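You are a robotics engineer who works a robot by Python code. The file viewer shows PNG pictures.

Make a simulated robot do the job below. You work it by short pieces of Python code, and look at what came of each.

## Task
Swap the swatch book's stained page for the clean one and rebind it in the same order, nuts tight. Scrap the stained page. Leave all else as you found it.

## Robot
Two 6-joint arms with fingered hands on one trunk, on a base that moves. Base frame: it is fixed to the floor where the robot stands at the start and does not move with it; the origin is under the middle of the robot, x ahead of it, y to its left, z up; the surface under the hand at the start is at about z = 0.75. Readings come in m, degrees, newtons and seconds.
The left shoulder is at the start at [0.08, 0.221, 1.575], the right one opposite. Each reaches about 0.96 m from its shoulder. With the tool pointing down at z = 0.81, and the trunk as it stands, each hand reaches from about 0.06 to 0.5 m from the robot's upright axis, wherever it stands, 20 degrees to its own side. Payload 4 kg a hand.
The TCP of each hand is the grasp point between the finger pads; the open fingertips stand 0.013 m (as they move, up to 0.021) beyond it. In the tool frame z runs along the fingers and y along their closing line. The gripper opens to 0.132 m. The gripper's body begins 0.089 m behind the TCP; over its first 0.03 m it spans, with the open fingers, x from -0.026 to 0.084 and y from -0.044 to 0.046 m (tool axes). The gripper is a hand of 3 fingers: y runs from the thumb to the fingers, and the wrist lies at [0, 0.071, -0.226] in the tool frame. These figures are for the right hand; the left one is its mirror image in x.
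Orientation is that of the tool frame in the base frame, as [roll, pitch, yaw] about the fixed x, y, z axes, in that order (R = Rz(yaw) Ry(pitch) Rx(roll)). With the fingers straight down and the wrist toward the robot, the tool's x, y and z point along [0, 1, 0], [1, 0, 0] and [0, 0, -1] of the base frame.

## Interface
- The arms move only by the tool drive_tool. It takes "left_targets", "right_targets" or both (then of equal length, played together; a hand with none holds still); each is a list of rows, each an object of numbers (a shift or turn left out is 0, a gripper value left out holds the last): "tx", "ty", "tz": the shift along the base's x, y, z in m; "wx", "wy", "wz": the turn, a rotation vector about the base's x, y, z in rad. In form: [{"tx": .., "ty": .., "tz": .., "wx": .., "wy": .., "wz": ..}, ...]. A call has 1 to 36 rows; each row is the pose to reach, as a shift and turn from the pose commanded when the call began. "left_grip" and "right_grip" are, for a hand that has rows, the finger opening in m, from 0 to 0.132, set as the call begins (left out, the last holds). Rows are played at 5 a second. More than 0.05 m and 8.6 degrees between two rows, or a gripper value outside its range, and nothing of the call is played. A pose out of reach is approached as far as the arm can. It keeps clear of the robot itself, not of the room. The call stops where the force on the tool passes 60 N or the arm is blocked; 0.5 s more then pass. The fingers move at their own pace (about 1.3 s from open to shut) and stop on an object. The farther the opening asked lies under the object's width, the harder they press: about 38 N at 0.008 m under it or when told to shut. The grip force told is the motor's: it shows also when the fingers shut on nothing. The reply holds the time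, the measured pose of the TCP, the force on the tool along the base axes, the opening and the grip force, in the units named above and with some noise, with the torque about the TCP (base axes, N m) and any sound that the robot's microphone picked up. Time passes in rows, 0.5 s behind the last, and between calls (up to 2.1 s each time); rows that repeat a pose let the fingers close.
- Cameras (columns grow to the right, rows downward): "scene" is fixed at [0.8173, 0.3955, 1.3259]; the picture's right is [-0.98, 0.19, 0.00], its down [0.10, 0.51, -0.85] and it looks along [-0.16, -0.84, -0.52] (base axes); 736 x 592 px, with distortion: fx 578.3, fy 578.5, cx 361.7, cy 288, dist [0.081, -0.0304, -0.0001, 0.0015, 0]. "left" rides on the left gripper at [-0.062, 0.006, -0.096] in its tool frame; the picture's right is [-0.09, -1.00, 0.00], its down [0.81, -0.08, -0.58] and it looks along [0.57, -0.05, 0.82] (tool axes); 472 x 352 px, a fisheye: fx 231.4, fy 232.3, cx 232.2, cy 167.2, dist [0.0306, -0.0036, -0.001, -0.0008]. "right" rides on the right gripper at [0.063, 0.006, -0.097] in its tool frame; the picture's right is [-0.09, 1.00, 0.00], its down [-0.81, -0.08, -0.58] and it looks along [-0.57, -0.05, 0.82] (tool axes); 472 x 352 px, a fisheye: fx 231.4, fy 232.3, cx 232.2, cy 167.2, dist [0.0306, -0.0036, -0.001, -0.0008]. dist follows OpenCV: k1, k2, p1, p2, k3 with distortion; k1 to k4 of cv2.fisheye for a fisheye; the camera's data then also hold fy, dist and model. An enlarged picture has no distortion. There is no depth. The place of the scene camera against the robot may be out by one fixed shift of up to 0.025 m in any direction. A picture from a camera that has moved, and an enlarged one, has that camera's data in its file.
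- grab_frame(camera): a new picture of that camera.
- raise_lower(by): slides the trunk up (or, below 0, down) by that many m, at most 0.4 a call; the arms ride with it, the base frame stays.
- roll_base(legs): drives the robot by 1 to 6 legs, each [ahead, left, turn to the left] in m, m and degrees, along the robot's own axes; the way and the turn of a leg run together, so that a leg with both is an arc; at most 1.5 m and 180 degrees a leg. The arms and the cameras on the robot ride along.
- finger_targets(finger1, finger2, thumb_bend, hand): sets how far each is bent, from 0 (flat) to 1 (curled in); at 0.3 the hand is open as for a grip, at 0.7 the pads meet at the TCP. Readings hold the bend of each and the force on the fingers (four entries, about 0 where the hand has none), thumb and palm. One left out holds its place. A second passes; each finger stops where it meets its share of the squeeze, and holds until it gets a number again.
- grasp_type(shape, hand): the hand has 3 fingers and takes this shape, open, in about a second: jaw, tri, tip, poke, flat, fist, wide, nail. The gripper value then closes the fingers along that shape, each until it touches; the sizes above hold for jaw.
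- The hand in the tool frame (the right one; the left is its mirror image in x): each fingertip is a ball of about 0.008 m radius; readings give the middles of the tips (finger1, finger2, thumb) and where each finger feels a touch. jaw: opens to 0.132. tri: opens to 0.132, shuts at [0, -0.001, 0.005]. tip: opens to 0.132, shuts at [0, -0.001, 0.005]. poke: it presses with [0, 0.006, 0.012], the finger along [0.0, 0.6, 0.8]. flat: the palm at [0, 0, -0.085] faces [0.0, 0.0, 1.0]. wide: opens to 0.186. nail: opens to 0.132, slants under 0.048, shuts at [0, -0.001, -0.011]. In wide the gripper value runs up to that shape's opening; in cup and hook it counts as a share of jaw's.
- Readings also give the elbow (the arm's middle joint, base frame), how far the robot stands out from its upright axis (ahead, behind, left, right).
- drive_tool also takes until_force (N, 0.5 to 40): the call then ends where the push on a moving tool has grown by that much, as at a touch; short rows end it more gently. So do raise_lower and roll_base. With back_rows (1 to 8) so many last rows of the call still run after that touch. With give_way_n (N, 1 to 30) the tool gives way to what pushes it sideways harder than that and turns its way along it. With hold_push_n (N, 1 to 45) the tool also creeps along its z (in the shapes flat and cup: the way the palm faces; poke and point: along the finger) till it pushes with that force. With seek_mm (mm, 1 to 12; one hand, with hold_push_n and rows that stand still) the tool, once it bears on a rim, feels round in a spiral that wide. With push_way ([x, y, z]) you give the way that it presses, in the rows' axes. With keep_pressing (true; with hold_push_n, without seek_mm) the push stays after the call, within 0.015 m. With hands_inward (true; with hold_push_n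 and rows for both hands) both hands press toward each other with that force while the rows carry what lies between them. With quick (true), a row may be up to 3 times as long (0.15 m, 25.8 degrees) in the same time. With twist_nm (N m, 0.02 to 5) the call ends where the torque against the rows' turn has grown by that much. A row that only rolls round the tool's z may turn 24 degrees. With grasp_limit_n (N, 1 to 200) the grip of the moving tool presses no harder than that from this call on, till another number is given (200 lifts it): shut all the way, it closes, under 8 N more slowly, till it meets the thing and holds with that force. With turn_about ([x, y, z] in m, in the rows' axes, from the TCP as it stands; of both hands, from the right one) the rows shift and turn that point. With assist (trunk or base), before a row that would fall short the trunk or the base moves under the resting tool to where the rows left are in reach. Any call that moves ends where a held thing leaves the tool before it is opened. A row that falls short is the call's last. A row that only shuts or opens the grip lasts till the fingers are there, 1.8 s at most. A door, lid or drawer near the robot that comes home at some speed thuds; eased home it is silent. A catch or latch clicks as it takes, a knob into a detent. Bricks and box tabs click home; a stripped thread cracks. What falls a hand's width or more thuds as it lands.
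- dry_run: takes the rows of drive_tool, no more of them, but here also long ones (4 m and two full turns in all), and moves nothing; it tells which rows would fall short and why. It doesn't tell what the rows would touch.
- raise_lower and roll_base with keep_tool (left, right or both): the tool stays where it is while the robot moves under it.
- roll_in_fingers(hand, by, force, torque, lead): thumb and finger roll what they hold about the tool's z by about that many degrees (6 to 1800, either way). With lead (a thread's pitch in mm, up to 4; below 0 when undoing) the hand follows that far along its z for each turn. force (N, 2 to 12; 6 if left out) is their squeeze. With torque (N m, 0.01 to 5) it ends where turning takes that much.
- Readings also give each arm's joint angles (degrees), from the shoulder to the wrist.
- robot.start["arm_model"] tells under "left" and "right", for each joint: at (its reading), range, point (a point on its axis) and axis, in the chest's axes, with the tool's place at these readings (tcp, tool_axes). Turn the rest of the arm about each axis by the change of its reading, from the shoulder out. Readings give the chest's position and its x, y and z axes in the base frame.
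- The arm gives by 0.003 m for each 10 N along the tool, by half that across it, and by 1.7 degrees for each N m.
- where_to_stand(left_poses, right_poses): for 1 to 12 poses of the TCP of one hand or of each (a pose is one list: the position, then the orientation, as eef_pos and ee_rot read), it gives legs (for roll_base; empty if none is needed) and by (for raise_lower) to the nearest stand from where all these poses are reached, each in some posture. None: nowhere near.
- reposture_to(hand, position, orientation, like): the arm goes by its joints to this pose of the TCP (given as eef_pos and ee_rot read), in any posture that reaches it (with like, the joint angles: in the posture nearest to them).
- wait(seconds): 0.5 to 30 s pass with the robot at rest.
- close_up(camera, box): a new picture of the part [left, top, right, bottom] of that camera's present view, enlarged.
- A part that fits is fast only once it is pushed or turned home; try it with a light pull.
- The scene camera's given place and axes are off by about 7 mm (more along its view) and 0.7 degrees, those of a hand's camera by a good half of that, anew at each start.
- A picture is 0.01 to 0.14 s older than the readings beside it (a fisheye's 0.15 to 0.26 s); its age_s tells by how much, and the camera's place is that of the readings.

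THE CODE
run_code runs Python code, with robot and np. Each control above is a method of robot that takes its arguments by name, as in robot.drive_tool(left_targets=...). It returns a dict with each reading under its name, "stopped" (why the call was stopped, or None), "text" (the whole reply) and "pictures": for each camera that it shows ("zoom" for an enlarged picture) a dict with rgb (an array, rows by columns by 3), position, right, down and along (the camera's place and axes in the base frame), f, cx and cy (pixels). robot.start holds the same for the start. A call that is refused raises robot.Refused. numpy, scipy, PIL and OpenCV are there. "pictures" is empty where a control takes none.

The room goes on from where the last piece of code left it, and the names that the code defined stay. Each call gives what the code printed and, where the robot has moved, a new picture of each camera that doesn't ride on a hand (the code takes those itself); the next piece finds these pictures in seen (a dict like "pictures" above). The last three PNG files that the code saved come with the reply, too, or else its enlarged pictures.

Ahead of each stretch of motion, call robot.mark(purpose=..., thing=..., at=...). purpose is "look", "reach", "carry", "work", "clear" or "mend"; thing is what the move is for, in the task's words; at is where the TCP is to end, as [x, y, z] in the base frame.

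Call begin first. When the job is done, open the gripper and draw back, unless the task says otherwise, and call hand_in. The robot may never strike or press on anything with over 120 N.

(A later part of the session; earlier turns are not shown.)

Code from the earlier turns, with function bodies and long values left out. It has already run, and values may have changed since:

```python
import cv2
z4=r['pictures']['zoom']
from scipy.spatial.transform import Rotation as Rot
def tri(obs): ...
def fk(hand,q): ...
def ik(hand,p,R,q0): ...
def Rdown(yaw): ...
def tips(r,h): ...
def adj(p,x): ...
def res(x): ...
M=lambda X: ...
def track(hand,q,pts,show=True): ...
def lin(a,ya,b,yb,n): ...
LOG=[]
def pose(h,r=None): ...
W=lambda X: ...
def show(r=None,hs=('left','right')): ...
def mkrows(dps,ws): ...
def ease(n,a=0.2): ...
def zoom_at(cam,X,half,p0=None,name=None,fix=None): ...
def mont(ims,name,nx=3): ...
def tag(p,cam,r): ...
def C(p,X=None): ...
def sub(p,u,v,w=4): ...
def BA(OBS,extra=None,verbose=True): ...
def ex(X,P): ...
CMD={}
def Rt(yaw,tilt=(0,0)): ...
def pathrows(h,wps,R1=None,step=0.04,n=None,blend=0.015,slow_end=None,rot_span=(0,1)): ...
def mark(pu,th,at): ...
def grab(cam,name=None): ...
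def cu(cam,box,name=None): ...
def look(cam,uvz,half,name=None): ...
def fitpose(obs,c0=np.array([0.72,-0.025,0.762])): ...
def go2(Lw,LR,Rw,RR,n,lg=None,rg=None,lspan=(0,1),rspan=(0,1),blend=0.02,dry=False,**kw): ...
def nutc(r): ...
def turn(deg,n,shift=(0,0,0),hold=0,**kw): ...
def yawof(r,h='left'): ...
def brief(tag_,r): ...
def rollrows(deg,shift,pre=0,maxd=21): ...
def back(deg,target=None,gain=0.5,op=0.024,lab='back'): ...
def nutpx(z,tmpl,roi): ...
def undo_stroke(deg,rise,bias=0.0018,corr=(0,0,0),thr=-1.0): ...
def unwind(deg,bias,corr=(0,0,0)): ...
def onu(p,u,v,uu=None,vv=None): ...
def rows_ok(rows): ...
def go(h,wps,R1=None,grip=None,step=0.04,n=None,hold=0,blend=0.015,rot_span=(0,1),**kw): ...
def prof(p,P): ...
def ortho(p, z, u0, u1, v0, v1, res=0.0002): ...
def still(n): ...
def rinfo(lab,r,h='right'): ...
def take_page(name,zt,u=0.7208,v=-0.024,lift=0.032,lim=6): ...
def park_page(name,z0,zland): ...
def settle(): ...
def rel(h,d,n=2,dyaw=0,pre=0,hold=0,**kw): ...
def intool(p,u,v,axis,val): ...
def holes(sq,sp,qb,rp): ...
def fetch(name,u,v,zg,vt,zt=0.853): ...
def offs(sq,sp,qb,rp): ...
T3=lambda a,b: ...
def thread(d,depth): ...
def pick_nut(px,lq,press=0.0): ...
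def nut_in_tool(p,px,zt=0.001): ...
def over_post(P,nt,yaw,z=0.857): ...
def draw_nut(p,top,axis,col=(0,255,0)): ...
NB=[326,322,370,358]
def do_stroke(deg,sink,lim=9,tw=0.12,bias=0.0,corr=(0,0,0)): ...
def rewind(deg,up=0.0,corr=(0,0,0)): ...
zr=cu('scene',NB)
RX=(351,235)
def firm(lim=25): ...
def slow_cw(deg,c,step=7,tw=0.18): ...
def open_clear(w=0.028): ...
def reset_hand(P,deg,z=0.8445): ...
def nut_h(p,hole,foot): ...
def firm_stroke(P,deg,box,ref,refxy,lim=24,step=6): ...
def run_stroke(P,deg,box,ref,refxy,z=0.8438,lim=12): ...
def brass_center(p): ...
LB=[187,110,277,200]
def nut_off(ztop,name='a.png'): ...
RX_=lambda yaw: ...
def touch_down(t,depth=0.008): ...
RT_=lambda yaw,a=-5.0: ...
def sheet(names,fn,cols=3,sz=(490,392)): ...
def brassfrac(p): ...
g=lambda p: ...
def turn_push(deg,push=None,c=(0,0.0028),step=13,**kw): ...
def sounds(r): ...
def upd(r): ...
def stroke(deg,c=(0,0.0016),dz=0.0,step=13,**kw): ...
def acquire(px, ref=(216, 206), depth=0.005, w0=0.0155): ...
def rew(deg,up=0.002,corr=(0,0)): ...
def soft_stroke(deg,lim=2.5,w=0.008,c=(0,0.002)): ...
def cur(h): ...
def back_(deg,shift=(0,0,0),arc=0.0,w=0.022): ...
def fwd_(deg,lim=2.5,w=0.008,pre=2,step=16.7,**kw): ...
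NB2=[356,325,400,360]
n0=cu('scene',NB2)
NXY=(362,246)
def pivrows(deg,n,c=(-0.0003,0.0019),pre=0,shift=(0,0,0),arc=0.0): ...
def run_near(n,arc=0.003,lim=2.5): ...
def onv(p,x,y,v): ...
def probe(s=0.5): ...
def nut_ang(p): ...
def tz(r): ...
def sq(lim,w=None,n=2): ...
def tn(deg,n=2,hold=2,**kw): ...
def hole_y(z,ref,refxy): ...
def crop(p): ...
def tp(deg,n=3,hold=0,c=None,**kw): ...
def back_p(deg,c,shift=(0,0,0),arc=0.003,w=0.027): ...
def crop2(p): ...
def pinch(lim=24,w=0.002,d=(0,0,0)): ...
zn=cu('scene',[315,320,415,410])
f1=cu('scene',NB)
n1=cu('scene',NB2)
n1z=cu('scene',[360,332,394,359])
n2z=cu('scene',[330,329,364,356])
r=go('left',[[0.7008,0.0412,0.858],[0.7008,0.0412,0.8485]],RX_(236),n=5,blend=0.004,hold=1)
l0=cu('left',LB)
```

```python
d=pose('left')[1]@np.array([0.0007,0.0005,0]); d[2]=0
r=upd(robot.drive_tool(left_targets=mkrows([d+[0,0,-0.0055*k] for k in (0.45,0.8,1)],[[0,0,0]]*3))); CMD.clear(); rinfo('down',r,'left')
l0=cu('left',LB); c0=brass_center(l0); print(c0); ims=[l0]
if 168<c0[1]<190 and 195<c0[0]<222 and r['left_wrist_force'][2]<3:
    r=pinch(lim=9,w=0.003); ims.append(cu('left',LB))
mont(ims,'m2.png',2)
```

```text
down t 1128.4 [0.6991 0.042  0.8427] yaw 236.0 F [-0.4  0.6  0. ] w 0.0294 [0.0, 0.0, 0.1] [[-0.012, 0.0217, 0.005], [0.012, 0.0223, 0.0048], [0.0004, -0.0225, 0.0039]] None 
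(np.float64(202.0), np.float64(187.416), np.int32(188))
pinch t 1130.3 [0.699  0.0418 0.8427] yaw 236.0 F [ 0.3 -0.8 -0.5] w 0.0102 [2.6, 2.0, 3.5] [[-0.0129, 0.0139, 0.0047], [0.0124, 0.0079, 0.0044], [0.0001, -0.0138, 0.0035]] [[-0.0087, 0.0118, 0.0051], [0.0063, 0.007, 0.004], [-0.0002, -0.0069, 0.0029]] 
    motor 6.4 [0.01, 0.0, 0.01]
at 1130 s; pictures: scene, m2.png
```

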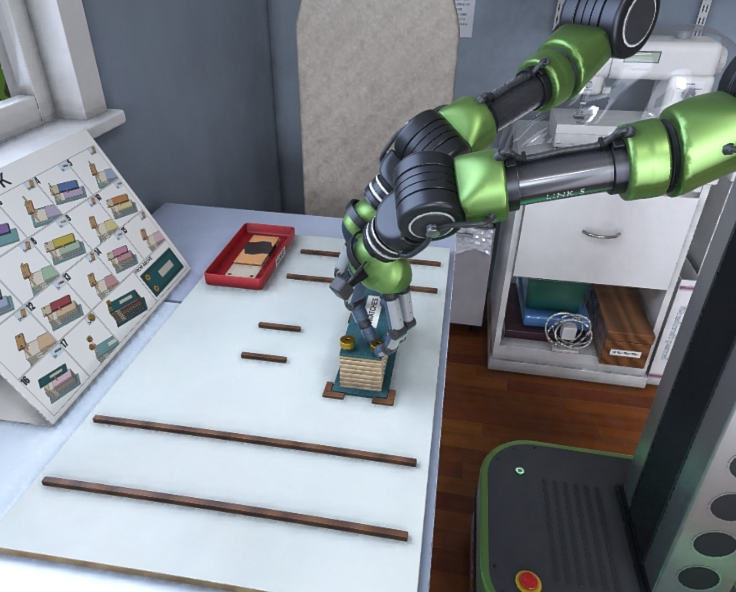

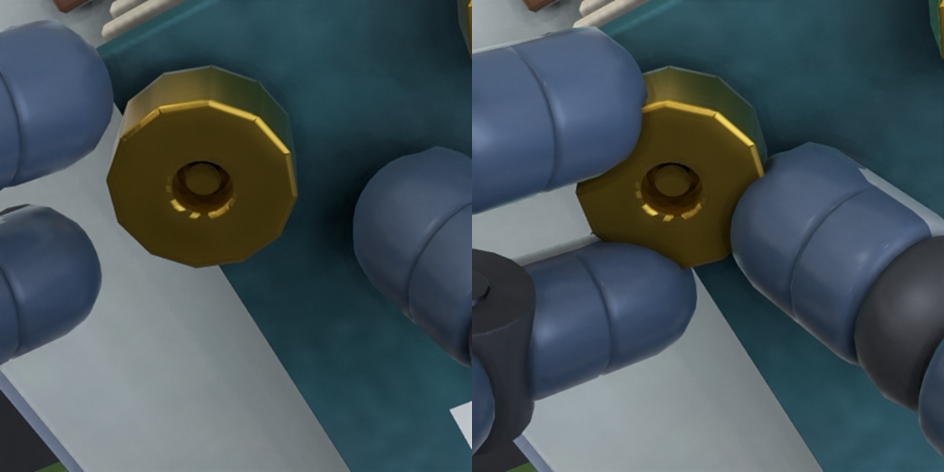

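```python
mark('work','tighten the near nut',[0.694,0.046,0.8425])
CP=(-0.0045,0.0028)
r=upd(robot.drive_tool(left_targets=still(2),grasp_limit_n=16)); rinfo('pinch',r,'left'); print(r['left_finger_force'],r['left_ft_torque'])
ims=[crop2(cu('left',LB))]
for k in range(3):
    if r['stopped'] or np.linalg.norm(r['left_wrist_force'])>6 or r['left_ft_torque'][2]>0.25: break
    r=tp(28,n=4,twist_nm=0.22,grasp_limit_n=22 if k==0 else 28); ims.append(crop2(cu('left',LB)))
ims.append(cu('scene',[315,320,415,410])['rgb'][50:530,130:610])
mont(ims,'m3.png',3)
```

```text
pinch t 1130.9 [0.6993 0.0419 0.8426] yaw 236.0 F [ 0.7 -1.6  0.6] w 0.0089 [5.7, 2.8, 8.6] [[-0.0129, 0.0139, 0.0047], [0.0114, 0.0056, 0.0044], [-0.0004, -0.0114, 0.003]] [[-0.0097, 0.0115, 0.0058], [0.0061, 0.0068, 0.0037], [0.0002, -0.0057, 0.0031]] 
11.4 [0.03, 0.0, 0.06]
turn t 1132.2 [0.6975 0.0413 0.8426] yaw 207.9 F [ 1.3 -4.8  0.1] w 0.0085 [12.4, 6.5, 17.4] [[-0.0129, 0.0139, 0.0047], [0.0117, -0.0004, 0.0022], [0.0006, -0.0095, 0.0025]] [[-0.0101, 0.0121, 0.0051], [0.0079, 0.0058, 0.0058], [0.0005, -0.0045, 0.0025]] 
    motor 22.1 T nut [0.06 0.03 0.07]
turn t 1133.7 [0.6951 0.0389 0.8454] yaw 180.1 F [  1.7 -11.3   6.3] w 0.008 [21.5, 18.3, 41.5] [[-0.0122, 0.0154, 0.0059], [0.0118, 0.0024, 0.0029], [-0.0001, -0.0019, -0.0027]] [[-0.009, 0.0144, 0.0101], [0.0077, 0.0073, 0.0087], [0.0007, -0.0021, 0.0066]] 
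    motor 24.8 T nut [-0.35  0.14  0.13]
at 1134 s; pictures: scene, m3.png
```

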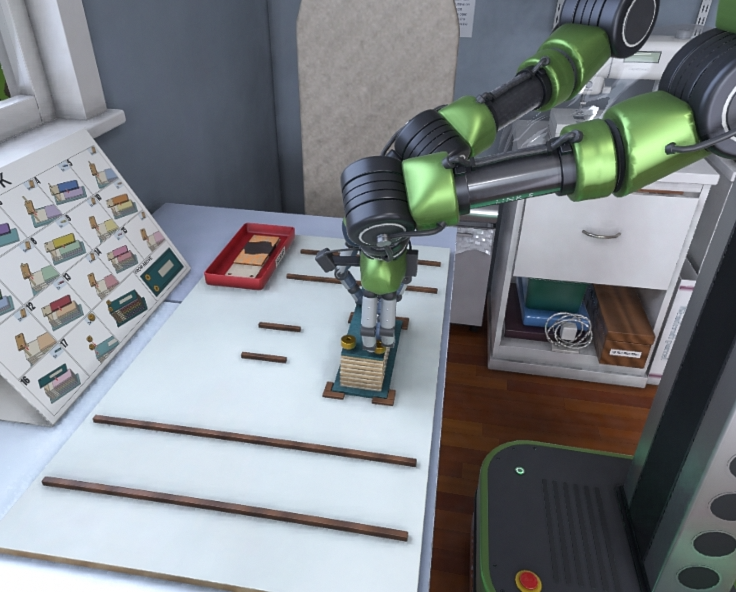

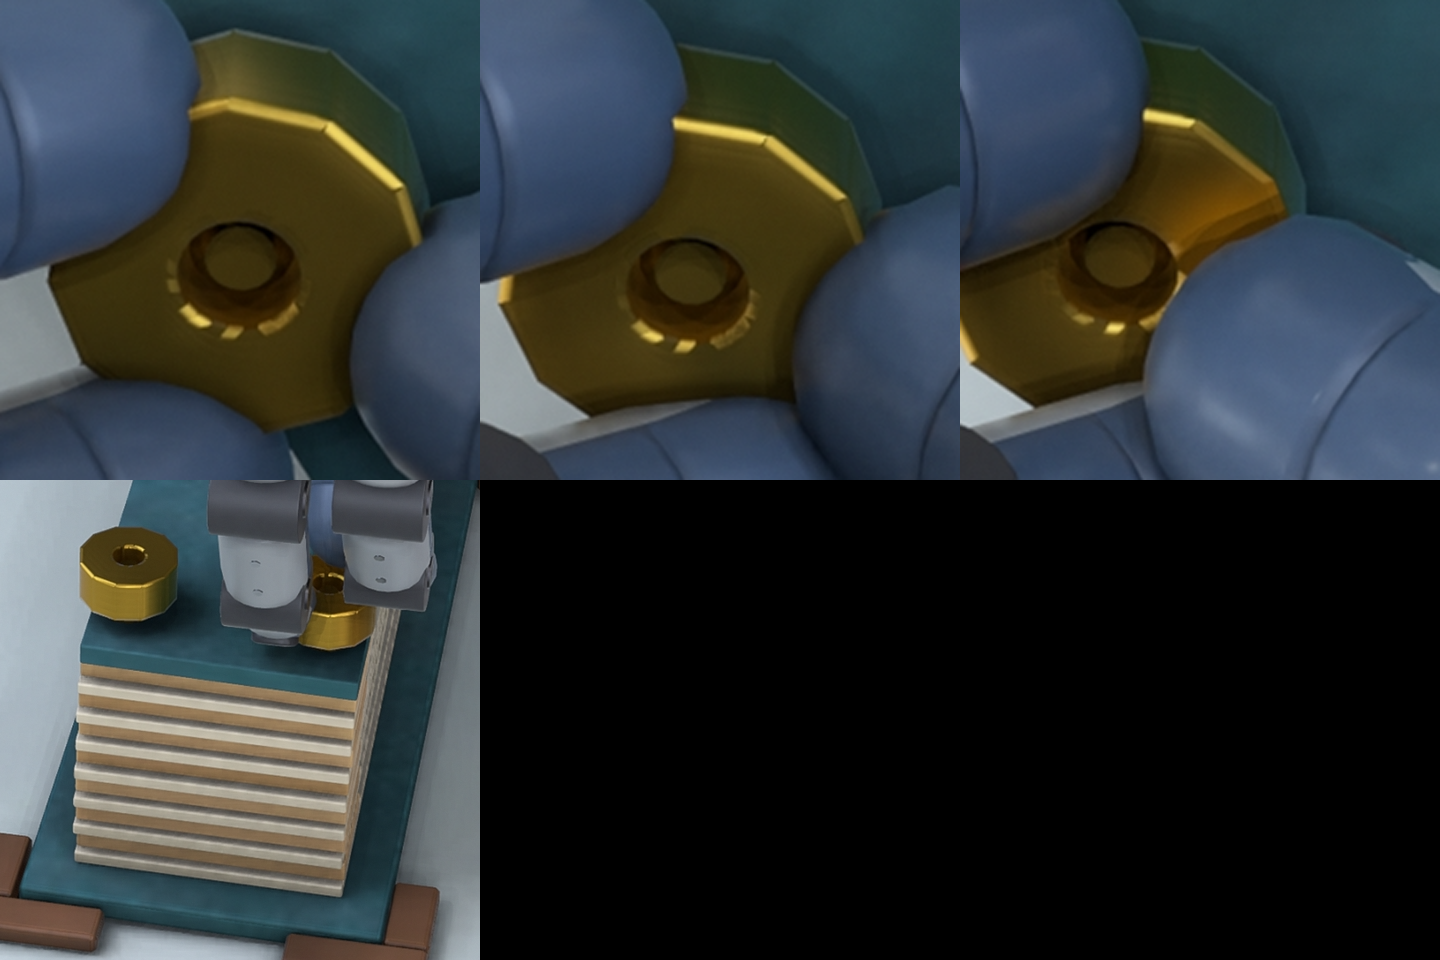

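```python
r=back_p(56,CP); l0=cu('left',LB); print(brass_center(l0))
n1=cu('scene',NB2); print(hole_y(n1,n0,NXY)); zn=cu('scene',[315,320,415,410])
mont([l0,n1,zn],'m1.png',2)
```

```text
back t 1138.5 [0.6987 0.0432 0.8429] yaw 236.1 F [1.6 1.2 1.6] w 0.028 [0.0, 0.0, 1.8] [[-0.0116, 0.0219, 0.0041], [0.0119, 0.0221, 0.0054], [0.0006, -0.0228, 0.0038]] [None, None, [0.0036, -0.0254, 0.0146]] 
(np.float64(199.0), np.float64(184.252), np.int32(186))
(2, 63, 0.75)
at 1138 s; pictures: scene, m1.png
```

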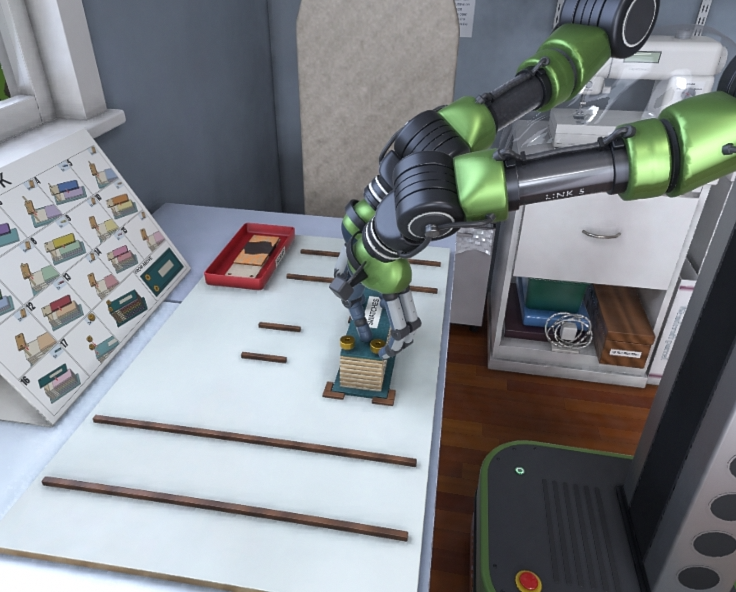

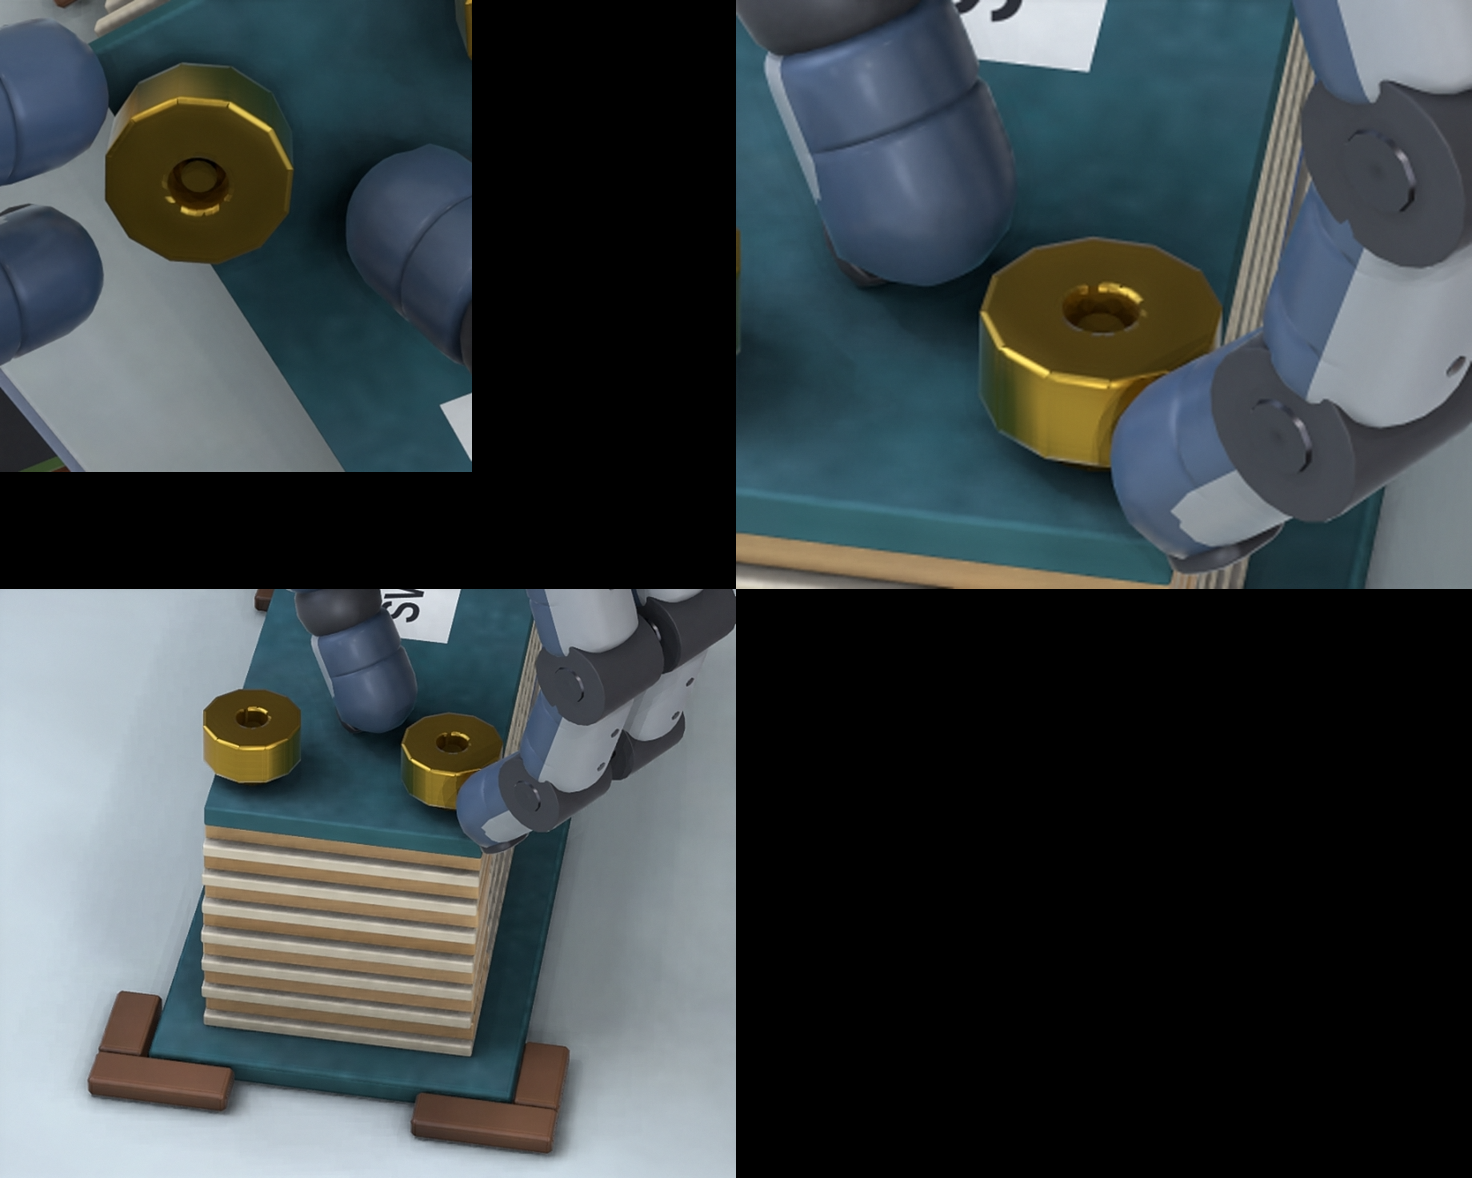

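```python
def edges(p,x):
    im=p['rgb'].astype(float); col=im[:,x-3:x+4].mean(1); s=col[:,0]-col[:,2]   # red minus blue: teal is negative
    s=np.convolve(s,[0.25,0.5,0.25],'same')
    ys=np.arange(len(s)); th=-12
    up=[y+(th-s[y])/(s[y+1]-s[y]) for y in range(205,290) if s[y]<th<=s[y+1]]
    dn=[y+(th-s[y])/(s[y+1]-s[y]) for y in range(410,490) if s[y]>=th>s[y+1]]
    return up[-1] if up else None,dn[-1] if dn else None
zn=cu('scene',[315,320,415,410])
for x in (215,260,330,400,450):
    a=edges(z4,x); b=edges(zn,x+2)
    print(x,np.round(a,1),np.round(b,1),'change mm %.2f'%(((b[1]-b[0])-(a[1]-a[0]))/3.85))
for r in LOG[-22:]:
    print(r['t'],r['left_bend'],r['left_fingertips'],[r['left_finger forces'][i] for i in (0,1,4)],r['left_finger_force'])
```

```text
215 [228.3 433.6] [236.4 437.4] change mm -1.11
260 [233.5 439.4] [241.8 442.9] change mm -1.28
330 [241.9 448.3] [250.6 451.4] change mm -1.45
400 [250.1 457. ] [259.  459.8] change mm -1.61
450 [256.1 463.4] [265.1 465.8] change mm -1.75
1097.0 [0.66, 0.72, 0.67] [[-0.0125, 0.014, 0.0059], [0.0122, 0.0043, 0.0023], [0.0, -0.0129, 0.0031]] [7.2, 0.4, 9.8] 12.1
1098.0 [0.67, 0.73, 0.67] [[-0.0123, 0.0141, 0.005], [0.0126, 0.0032, 0.0007], [0.0, -0.0129, 0.0031]] [6.4, 0.7, 9.1] 11.4
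1098.6 [0.66, 0.75, 0.67] [[-0.0123, 0.0141, 0.005], [0.0123, -0.0011, -0.0011], [0.0002, -0.0119, 0.0032]] [11.1, 0.0, 15.4] 20.3
1099.7 [0.66, 0.75, 0.67] [[-0.0123, 0.0141, 0.005], [0.0122, -0.0018, -0.0012], [0.0002, -0.0119, 0.0032]] [11.6, 0.0, 15.6] 20.0
1101.1 [0.66, 0.75, 0.67] [[-0.0123, 0.0141, 0.005], [0.0122, -0.0018, -0.0012], [0.0002, -0.0119, 0.0032]] [11.8, 0.0, 15.6] 20.2
1104.3 [0.62, 0.62, 0.61] [[-0.0125, 0.0225, 0.0065], [0.0133, 0.0224, 0.0049], [-0.0003, -0.0225, 0.0039]] [0.1, 0.0, 0.3] 0.1
1108.5 [0.67, 0.71, 0.67] [[-0.012, 0.0122, 0.0055], [0.0124, 0.008, 0.0036], [0.0, -0.0112, 0.0031]] [9.2, 2.4, 10.0] 12.7
1109.5 [0.67, 0.74, 0.68] [[-0.0124, 0.0135, 0.0058], [0.0121, 0.0001, 0.0011], [0.0003, -0.0097, 0.0028]] [15.3, 6.7, 12.4] 14.4
1110.7 [0.66, 0.73, 0.68] [[-0.012, 0.0139, 0.0063], [0.0122, 0.0013, 0.0021], [0.0003, -0.0097, 0.0028]] [11.8, 6.0, 7.7] 13.2
1111.9 [0.67, 0.69, 0.68] [[-0.0125, 0.0128, 0.0059], [0.0123, 0.0092, 0.0052], [0.0003, -0.0097, 0.0028]] [11.7, 0.4, 12.7] 19.8
1113.0 [0.67, 0.75, 0.68] [[-0.0124, 0.0141, 0.0059], [0.0119, -0.0011, -0.0001], [0.0002, -0.0087, 0.0021]] [14.1, 0.0, 14.1] 17.7
1116.4 [0.62, 0.62, 0.62] [[-0.0124, 0.0222, 0.0051], [0.0122, 0.0204, 0.0049], [0.0005, -0.0218, 0.0038]] [0.0, 0.0, 0.1] 0.1
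1118.6 [0.77, 0.78, 0.76] [[-0.0114, -0.0072, -0.0013], [0.0128, -0.0099, -0.0017], [-0.001, 0.0077, -0.003]] [0.0, 0.0, 8.4] 24.2
1121.7 [0.75, 0.76, 0.72] [[-0.0116, -0.0042, 0.0017], [0.0119, -0.0054, 0.001], [0.0004, 0.0061, -0.0011]] [0.1, 0.1, 0.0] 24.2
1125.8 [0.63, 0.63, 0.61] [[-0.0119, 0.0202, 0.0048], [0.0119, 0.0199, 0.0052], [-0.0003, -0.0219, 0.0044]] [0.0, 0.1, 0.0] 0.0
1127.3 [0.62, 0.62, 0.61] [[-0.012, 0.0217, 0.005], [0.012, 0.0223, 0.0048], [0.0004, -0.0225, 0.0039]] [0.1, 0.1, 0.0] 0.0
1128.4 [0.62, 0.62, 0.61] [[-0.012, 0.0217, 0.005], [0.012, 0.0223, 0.0048], [0.0004, -0.0225, 0.0039]] [0.0, 0.0, 0.1] 0.1
1130.3 [0.66, 0.7, 0.67] [[-0.0129, 0.0139, 0.0047], [0.0124, 0.0079, 0.0044], [0.0001, -0.0138, 0.0035]] [2.6, 2.0, 3.5] 6.4
1130.9 [0.67, 0.71, 0.67] [[-0.0129, 0.0139, 0.0047], [0.0114, 0.0056, 0.0044], [-0.0004, -0.0114, 0.003]] [5.7, 2.8, 8.6] 11.4
1132.2 [0.67, 0.74, 0.67] [[-0.0129, 0.0139, 0.0047], [0.0117, -0.0004, 0.0022], [0.0006, -0.0095, 0.0025]] [12.4, 6.5, 17.4] 22.1
1133.7 [0.66, 0.73, 0.85] [[-0.0122, 0.0154, 0.0059], [0.0118, 0.0024, 0.0029], [-0.0001, -0.0019, -0.0027]] [21.5, 18.3, 41.5] 24.8
1138.5 [0.62, 0.62, 0.61] [[-0.0116, 0.0219, 0.0041], [0.0119, 0.0221, 0.0054], [0.0006, -0.0228, 0.0038]] [0.0, 0.0, 1.8] 0.0
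at 1138 s; pictures: 1492_zoom.png
```

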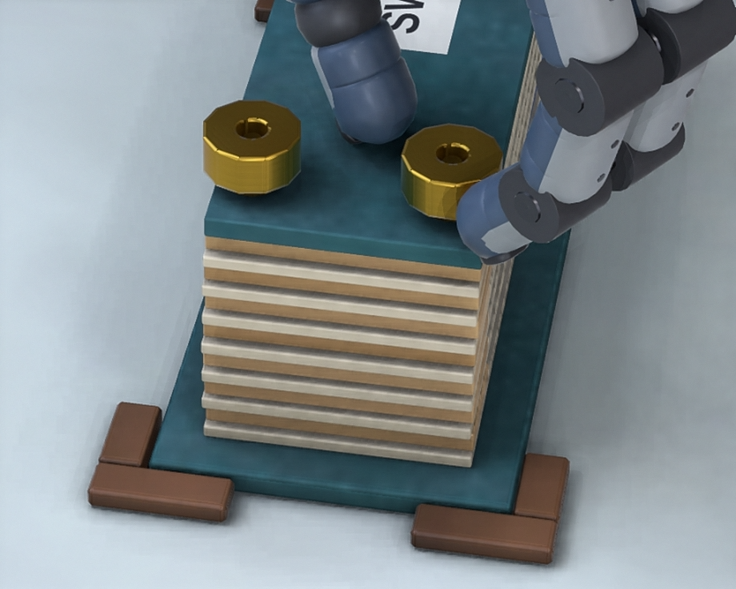

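```python
sh_=M(RX_(205)@np.array([0.0016,0.003,0])); sh_[2]=0
def swing(deg,c,shift=(0,0,0),arc=0.0025,dz=0.0,**kw):
    n=max(2,int(np.ceil(abs(deg)/8.4)))
    piv=pose('left')[1]@np.array([c[0],c[1],0]); ws=[np.array([0,0,np.radians(deg)*k/n]) for k in range(1,n+1)]
    dps=[piv-Rot.from_rotvec(w_).apply(piv)+np.array([0,0,arc])+W(shift)*(k+1)/n for k,w_ in enumerate(ws)]
    rows=mkrows(dps+[dps[-1]-[0,0,arc-dz]],ws+[ws[-1]])
    r=upd(robot.drive_tool(left_targets=rows,**kw)); rinfo('swing',r,'left'); return r
r=swing(-31,(-0.0042,0.0032),shift=sh_,dz=-0.0003)
l0=cu('left',LB); c0=brass_center(l0); print(c0); ims=[l0]
if 163<c0[1]<182 and 218<c0[0]<245 and r['left_wrist_force'][2]<4:
    r=pinch(lim=12,w=0.003); ims.append(cu('left',LB))
mont(ims,'m2.png',2)
```

```text
swing t 1139.8 [0.6926 0.045  0.8445] yaw 204.7 F [ 0.8 -0.6  0.1] w 0.0273 [0.0, 0.0, 0.8] [[-0.0116, 0.0219, 0.0041], [0.0119, 0.0221, 0.0054], [0.0, -0.0214, 0.0042]] [None, None, [-0.0014, -0.0229, 0.0147]] 
(np.float64(234.0), np.float64(172.252), np.int32(186))
pinch t 1141.4 [0.6934 0.0433 0.8429] yaw 204.9 F [ 1.2 -3.5  0.1] w 0.0114 [6.1, 0.0, 9.2] [[-0.0123, 0.0147, 0.0059], [0.013, 0.0043, 0.0022], [-0.0006, -0.0125, 0.0029]] [[-0.0102, 0.0102, 0.005], None, [-0.0018, -0.0075, 0.0038]] 
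    motor 11.5 [0.02, 0.01, -0.02]
at 1141 s; pictures: scene, m2.png
```

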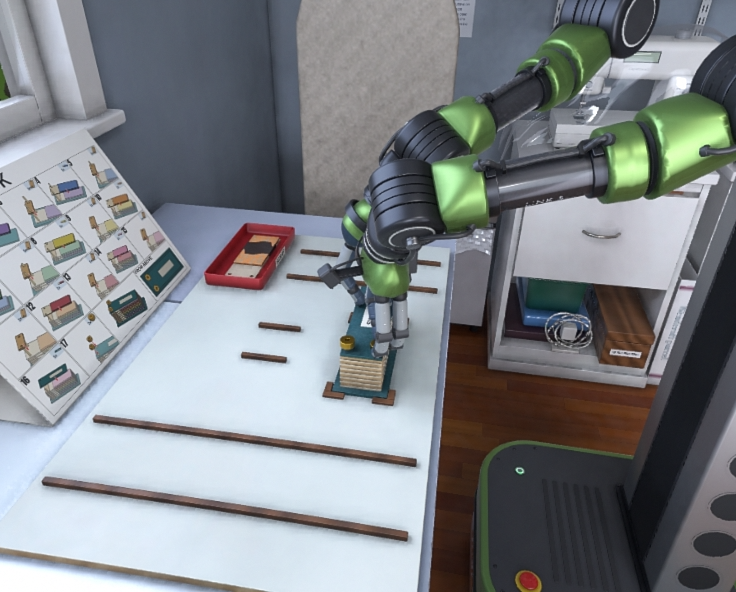

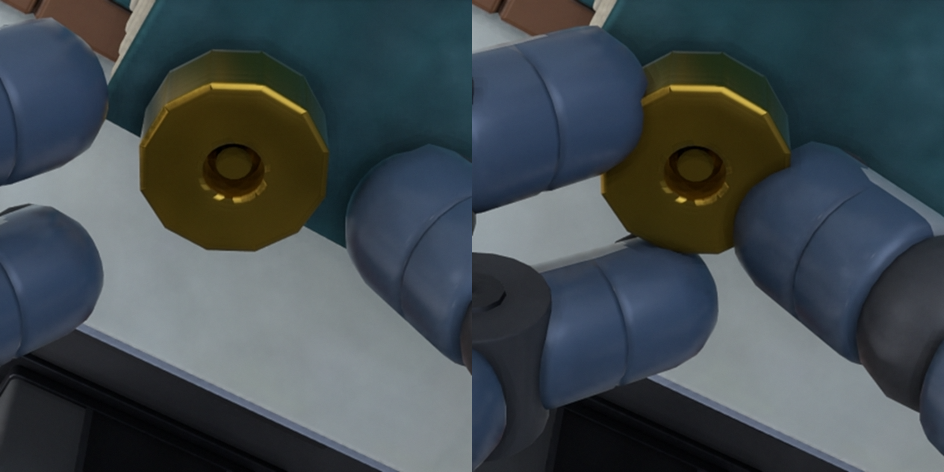

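```python
CP=(-0.006,0.001)
def crop2(p): return cv2.resize(p['rgb'][45:285,100:340],(480,480),interpolation=cv2.INTER_CUBIC)
def tp(deg,n=3,pre=0,c=None,dz=0.0,**kw):
    rows=pivrows(-deg,n,c=c or CP,pre=pre,shift=(0,0,dz))
    r=upd(robot.drive_tool(left_targets=rows,**kw)); rinfo('turn',r,'left'); 
    piv=pose('left',r)[1]@np.array([*(c or CP),0]); Tn=np.array(r['left_ft_torque'])-np.cross(piv,r['left_wrist_force'])
    print('    motor',r['left_finger_force'],'T nut',Tn.round(2)); r['Tn']=Tn[2]; return r
def bad(r): return r['stopped'] or np.linalg.norm(r['left_wrist_force'][:2])>7.5 or r['left_fingertips'][2][2]<0.0015
ims=[crop2(cu('left',LB))]
for k in range(2):
    r=tp(27,n=4,pre=1 if k==0 else 0,dz=-0.0008 if k==0 else 0,twist_nm=0.25,grasp_limit_n=20); ims.append(crop2(cu('left',LB)))
    if bad(r): break
mont(ims,'m3.png',3)
```

```text
turn t 1142.9 [0.6917 0.0457 0.8423] yaw 178.2 F [ 0.6 -5.6  0. ] w 0.0099 [12.0, 0.1, 16.6] [[-0.0122, 0.0155, 0.0046], [0.0122, -0.0011, -0.0011], [0.0, -0.0116, 0.0022]] [[-0.0117, 0.0107, 0.0044], None, [-0.0013, -0.0071, 0.0023]] 
    motor 20.4 T nut [-0.02 -0.03  0.09]
turn t 1144.4 [0.692  0.0485 0.843 ] yaw 151.2 F [-1.3 -5.8 -0.4] w 0.0099 [11.5, 0.1, 16.4] [[-0.0122, 0.0155, 0.0046], [0.0121, -0.0022, -0.0002], [0.0, -0.0116, 0.0022]] [[-0.0109, 0.0104, 0.0053], None, [-0.0011, -0.0073, 0.0033]] 
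    motor 19.9 T nut [-0.03 -0.01  0.14]
at 1144 s; pictures: scene, m3.png
```

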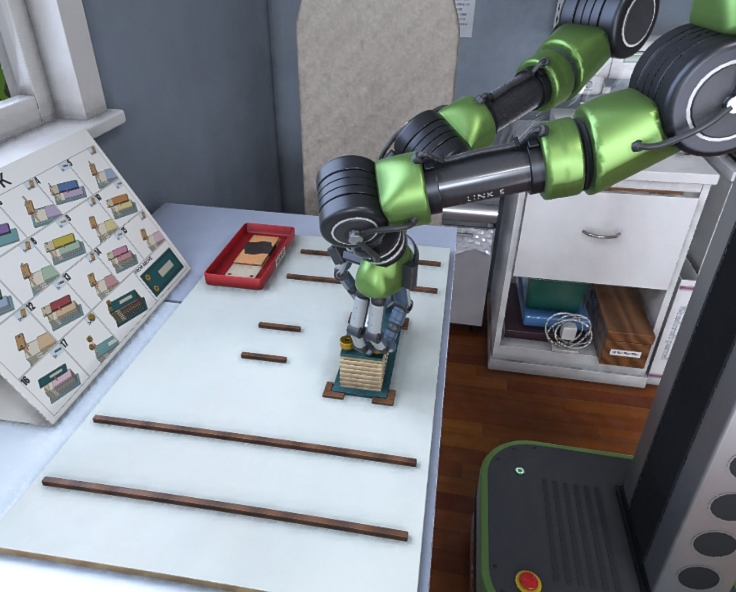

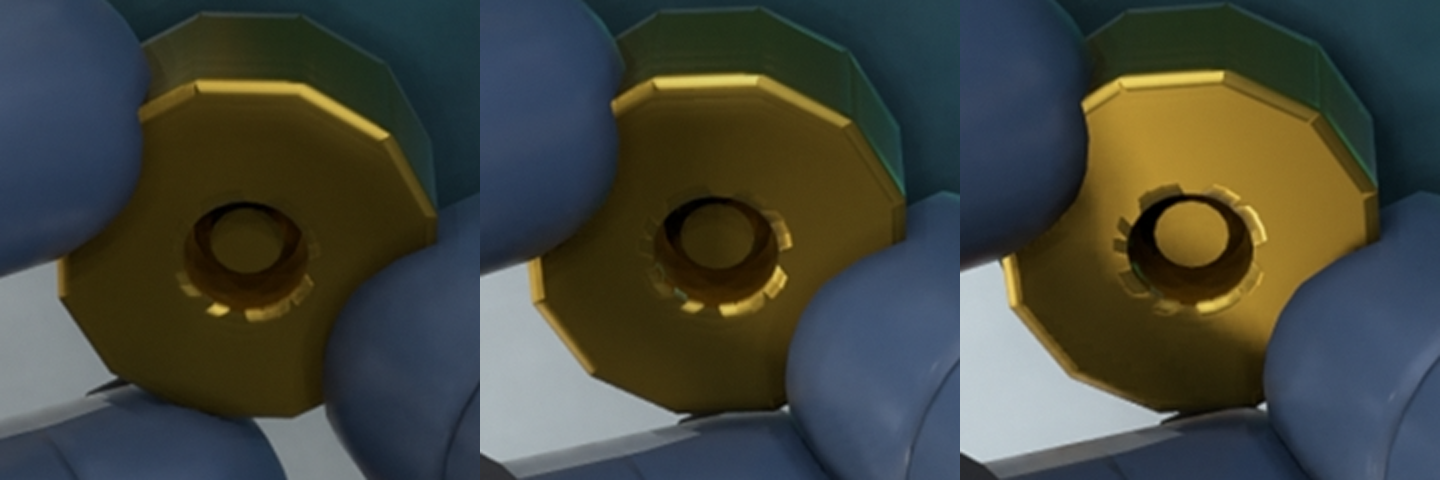

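```python
def squash():
    zn=cu('scene',[315,320,415,410]); out=[]
    for x in (215,300,400):
        a=edges(z4,x); b=edges(zn,x+2)
        out.append(round(((b[1]-b[0])-(a[1]-a[0]))/3.85,2) if None not in b else None)
    return out,zn
def aim(tgt=(230,174),tol=(7,6)):
    l0=cu('left',LB); c0=brass_center(l0); dx=(c0[1]-tgt[1])/7600; dy=-(c0[0]-tgt[0])/9300-0.09*dx
    print('   px %.0f %.0f'%c0[:2])
    if abs(c0[0]-tgt[0])>tol[0] or abs(c0[1]-tgt[1])>tol[1]:
        if abs(dx)>0.004 or abs(dy)>0.004: return False,l0
        d=pose('left')[1]@np.array([dx,dy,0]); d[2]=0
        upd(robot.drive_tool(left_targets=mkrows([d],[[0,0,0]]))); l0=cu('left',LB); c0=brass_center(l0); print('   trimmed px %.0f %.0f'%c0[:2])
    return abs(c0[0]-tgt[0])<14 and abs(c0[1]-tgt[1])<12,l0
def tight_cycle(deg=54,lim=20,tw=0.25,up=0.0):
    r=back_p(deg,CP,shift=(0,0,up))
    if r['stopped'] or np.linalg.norm(r['left_wrist_force'])>4.5: return False,[cu('left',LB)]
    print('   squash',squash()[0])
    ok,l0=aim()
    if not ok: return False,[l0]
    r=pinch(lim=12,w=0.003); a=crop2(cu('left',LB))
    if bad(r): return False,[a]
    r=tp(deg,n=int(np.ceil(deg/8.0)),pre=1,dz=-up,twist_nm=tw,grasp_limit_n=lim); b=crop2(cu('left',LB))
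    return not bad(r),[a,b]
ims=[]
for k in range(3):
    ok,im=tight_cycle(up=0.0006); ims+=im
    if not ok: break
mont([ims[i] for i in list(range(0,len(ims),2))+list(range(1,len(ims),2))],'m1.png',3)
```

```text
back t 1147.5 [0.6921 0.0438 0.843 ] yaw 205.2 F [0.3 0.2 0.4] w 0.0267 [0.0, 0.0, 0.0] [[-0.0116, 0.0218, 0.0045], [0.0129, 0.0215, 0.0052], [0.0002, -0.0223, 0.0037]] None 
   squash [np.float64(-1.16), np.float64(-1.44), np.float64(-1.83)]
   px 233 168
   trimmed px 234 171
pinch t 1150.2 [0.6939 0.0433 0.8413] yaw 204.9 F [ 1.8 -2.7  0. ] w 0.0086 [6.8, 0.0, 9.7] [[-0.0114, 0.0119, 0.0048], [0.0124, 0.0047, 0.0014], [0.0, -0.0117, 0.0025]] [[-0.0109, 0.0092, 0.005], None, [-0.0013, -0.0083, 0.0028]] 
    motor 12.3 [0.05, -0.02, 0.04]
turn t 1152.4 [0.6943 0.0464 0.8455] yaw 150.8 F [  2.8 -13.   11. ] w 0.0062 [9.6, 0.1, 27.8] [[-0.0117, 0.0114, 0.0055], [0.0126, -0.0022, -0.0014], [0.0006, -0.0055, 0.0006]] [[-0.0088, 0.0101, 0.01], None, [-0.0004, -0.0072, 0.0079]] 
    motor 16.5 T nut [-0.16  0.27  0.21]
at 1152 s; pictures: scene, m1.png
```

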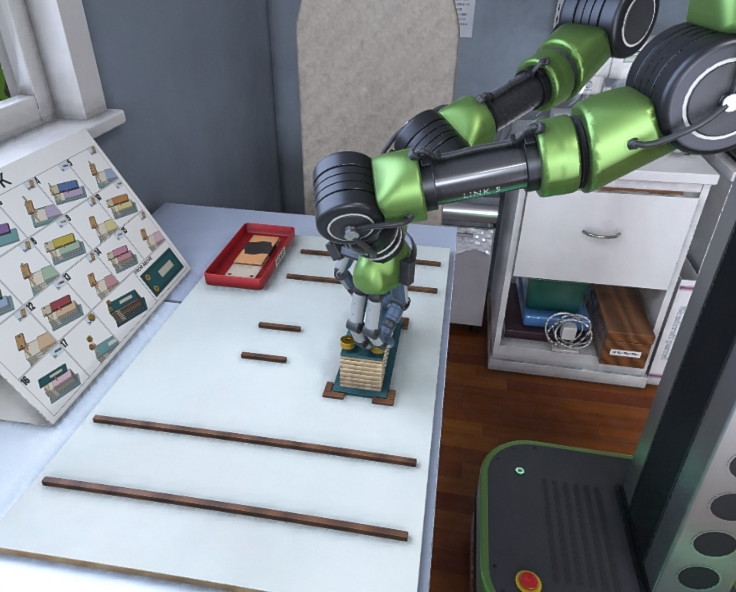

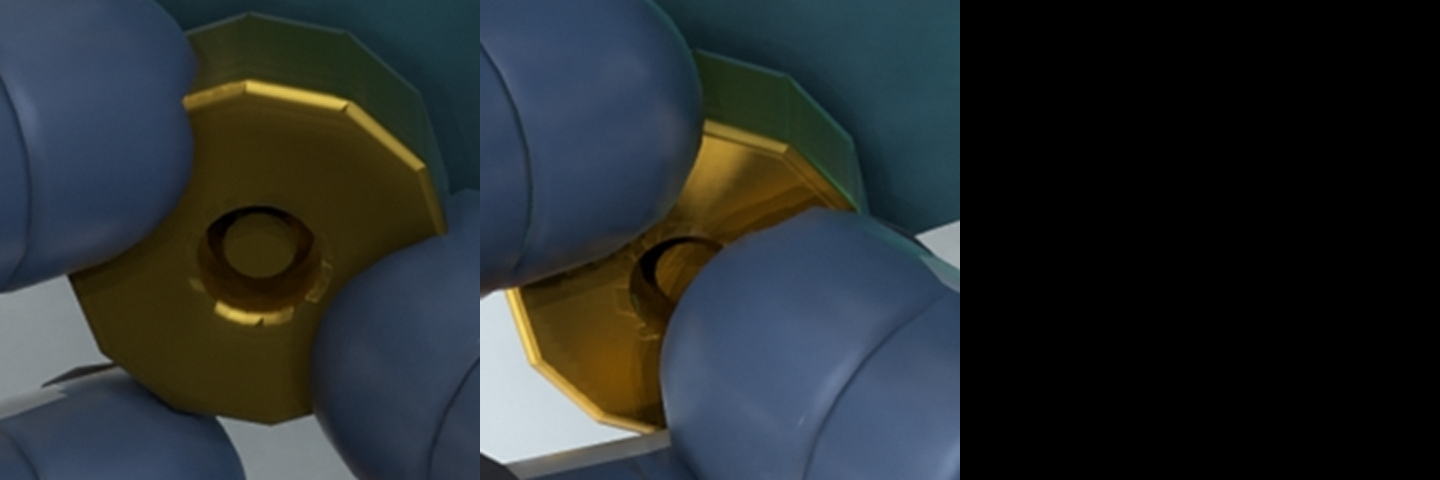

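```python
r=upd(robot.drive_tool(left_targets=mkrows([[0,0,0.001],[0,0,0.002]],[[0,0,0]]*2),left_grip=0.027)); rinfo('open',r,'left')
sq_,zn=squash(); print(sq_); l0=cu('left',LB); print(brass_center(l0))
mont([l0,zn],'m2.png',2)
```

```text
open t 1154.1 [0.6928 0.0494 0.8436] yaw 150.8 F [-0.8  0.   0.1] w 0.0273 [0.0, 0.0, 0.0] [[-0.012, 0.0223, 0.0045], [0.0117, 0.0218, 0.0042], [0.0003, -0.023, 0.0038]] None 
[np.float64(-2.08), np.float64(-2.29), np.float64(3.86)]
(np.float64(240.0), np.float64(166.57999999999998), np.int32(190))
at 1154 s; pictures: scene, m2.png
```

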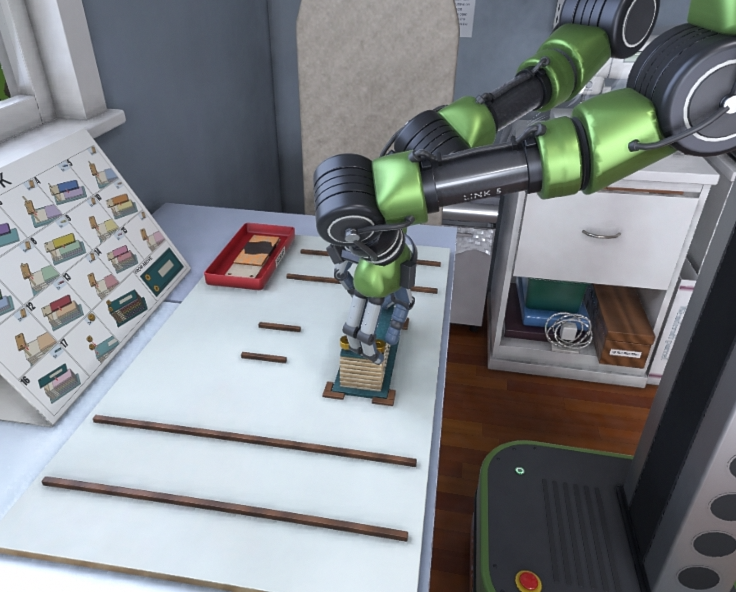

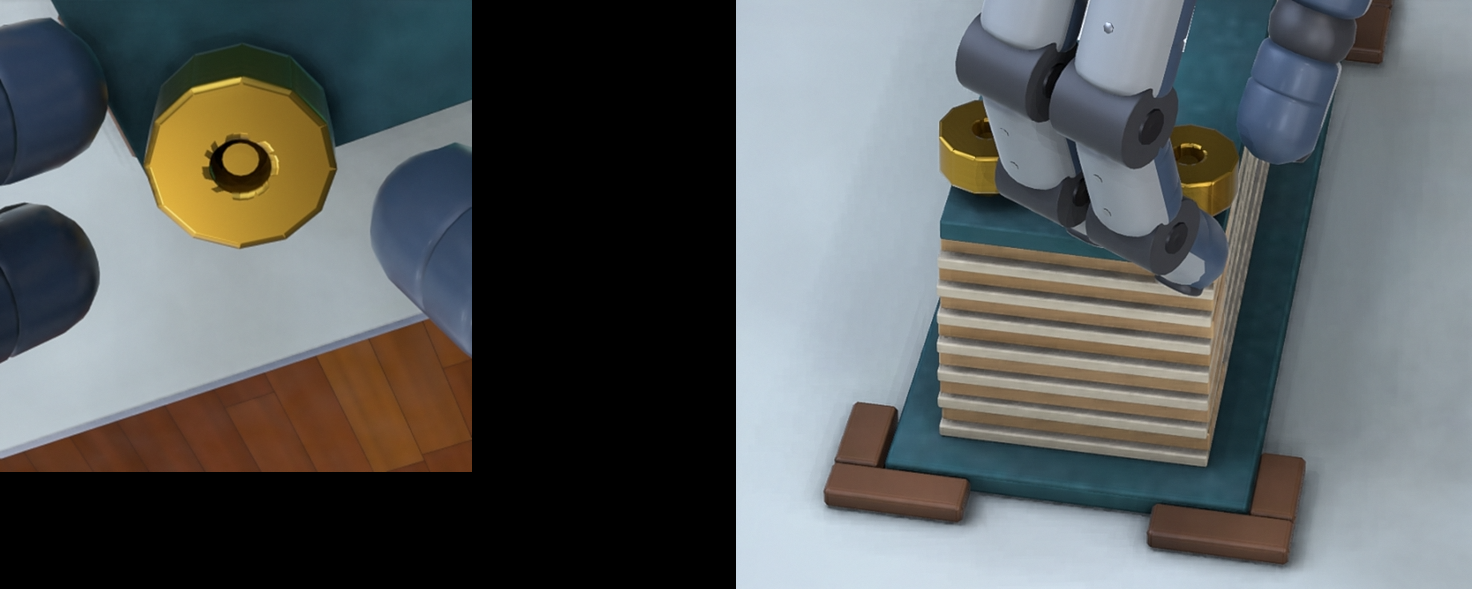

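```python
sh_=M(RX_(228)@np.array([-0.0005,-0.002,0])); sh_[2]=0
r=swing(77,(-0.0062,-0.0005),shift=sh_,arc=0.0015,dz=-0.0015)
ok,l0=aim(tgt=(217,175)); print(ok)
n1=cu('scene',NB2); print(hole_y(n1,n0,NXY),squash()[0])
mont([l0,n1],'m3.png',2)
```

```text
swing t 1156.9 [0.6965 0.0402 0.843 ] yaw 227.8 F [ 0.6 -0.6  1. ] w 0.0273 [0.0, 0.0, 0.3] [[-0.012, 0.0223, 0.0045], [0.0117, 0.0218, 0.0042], [0.0003, -0.023, 0.0038]] None 
   px 210 167
   trimmed px 220 175
True
(3, 66, 0.69) [np.float64(-1.42), np.float64(-1.66), np.float64(-1.96)]
at 1158 s; pictures: scene, m3.png
```

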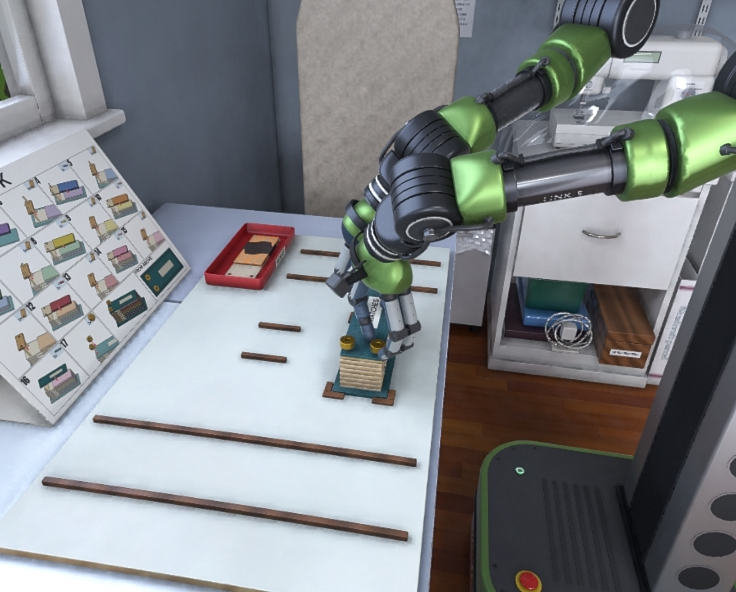

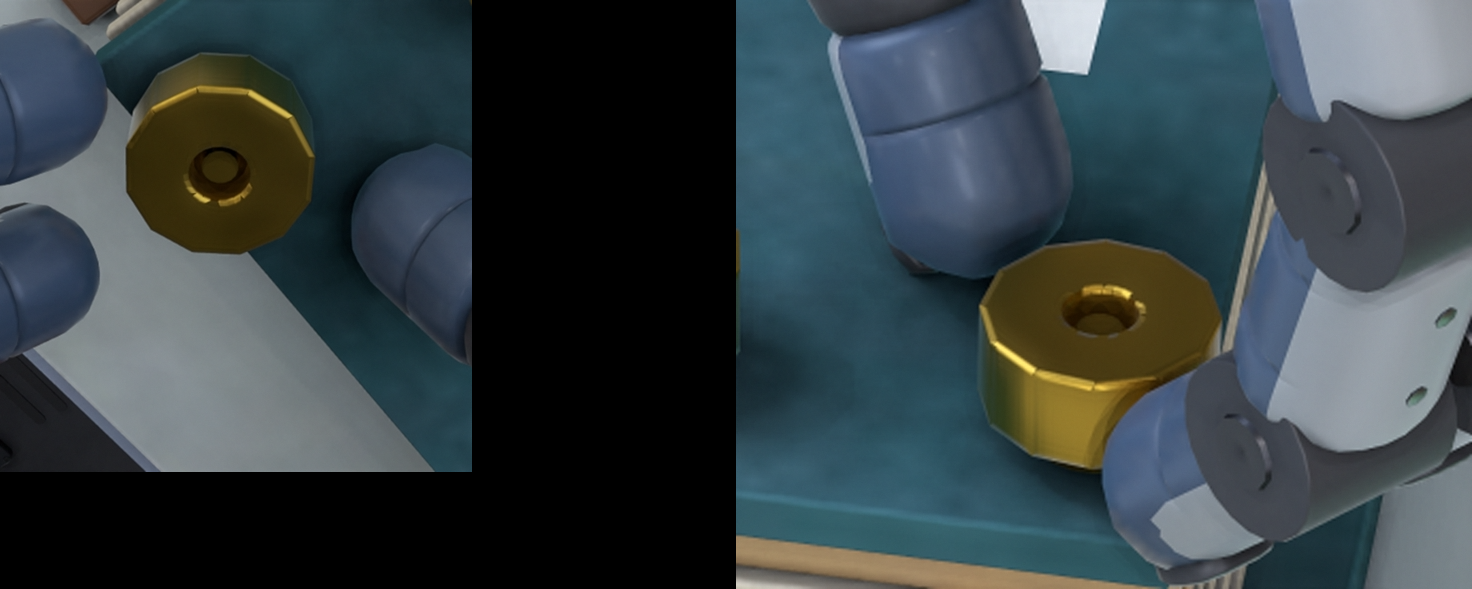

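```python
r=pinch(lim=10,w=0.003); a=cu('left',LB); ims=[a]
if not bad(r):
    r=rel('left',[0,0,-0.005],n=3); rinfo('press',r,'left'); print(r['left_ft_torque']); ims.append(cu('left',LB))
ims.append(cu('scene',NB2))
mont(ims,'m1.png',2)
```

```text
pinch t 1159.3 [0.696  0.0411 0.8419] yaw 227.9 F [ 1.7 -2.2  0.5] w 0.0069 [4.2, 0.8, 6.0] [[-0.0118, 0.0128, 0.0051], [0.012, 0.0037, 0.0028], [0.0006, -0.0107, 0.0027]] [[-0.0121, 0.0099, 0.0044], [0.0045, 0.0013, 0.0033], [-0.0014, -0.0077, 0.0025]] 
    motor 6.9 [0.01, -0.01, 0.05]
press t 1160.5 [0.6955 0.042  0.8406] yaw 228.0 F [ 0.1 -2.3  7.3] w 0.0082 [6.7, 0.9, 12.0] [[-0.0118, 0.0128, 0.0051], [0.0126, 0.0033, 0.0025], [-0.0006, -0.0099, 0.0024]] [[-0.0106, 0.0106, 0.0049], [0.0051, 0.0006, 0.002], [0.0009, -0.0078, 0.0068]] 
[-0.05, -0.02, 0.05]
at 1160 s; pictures: scene, m1.png
```

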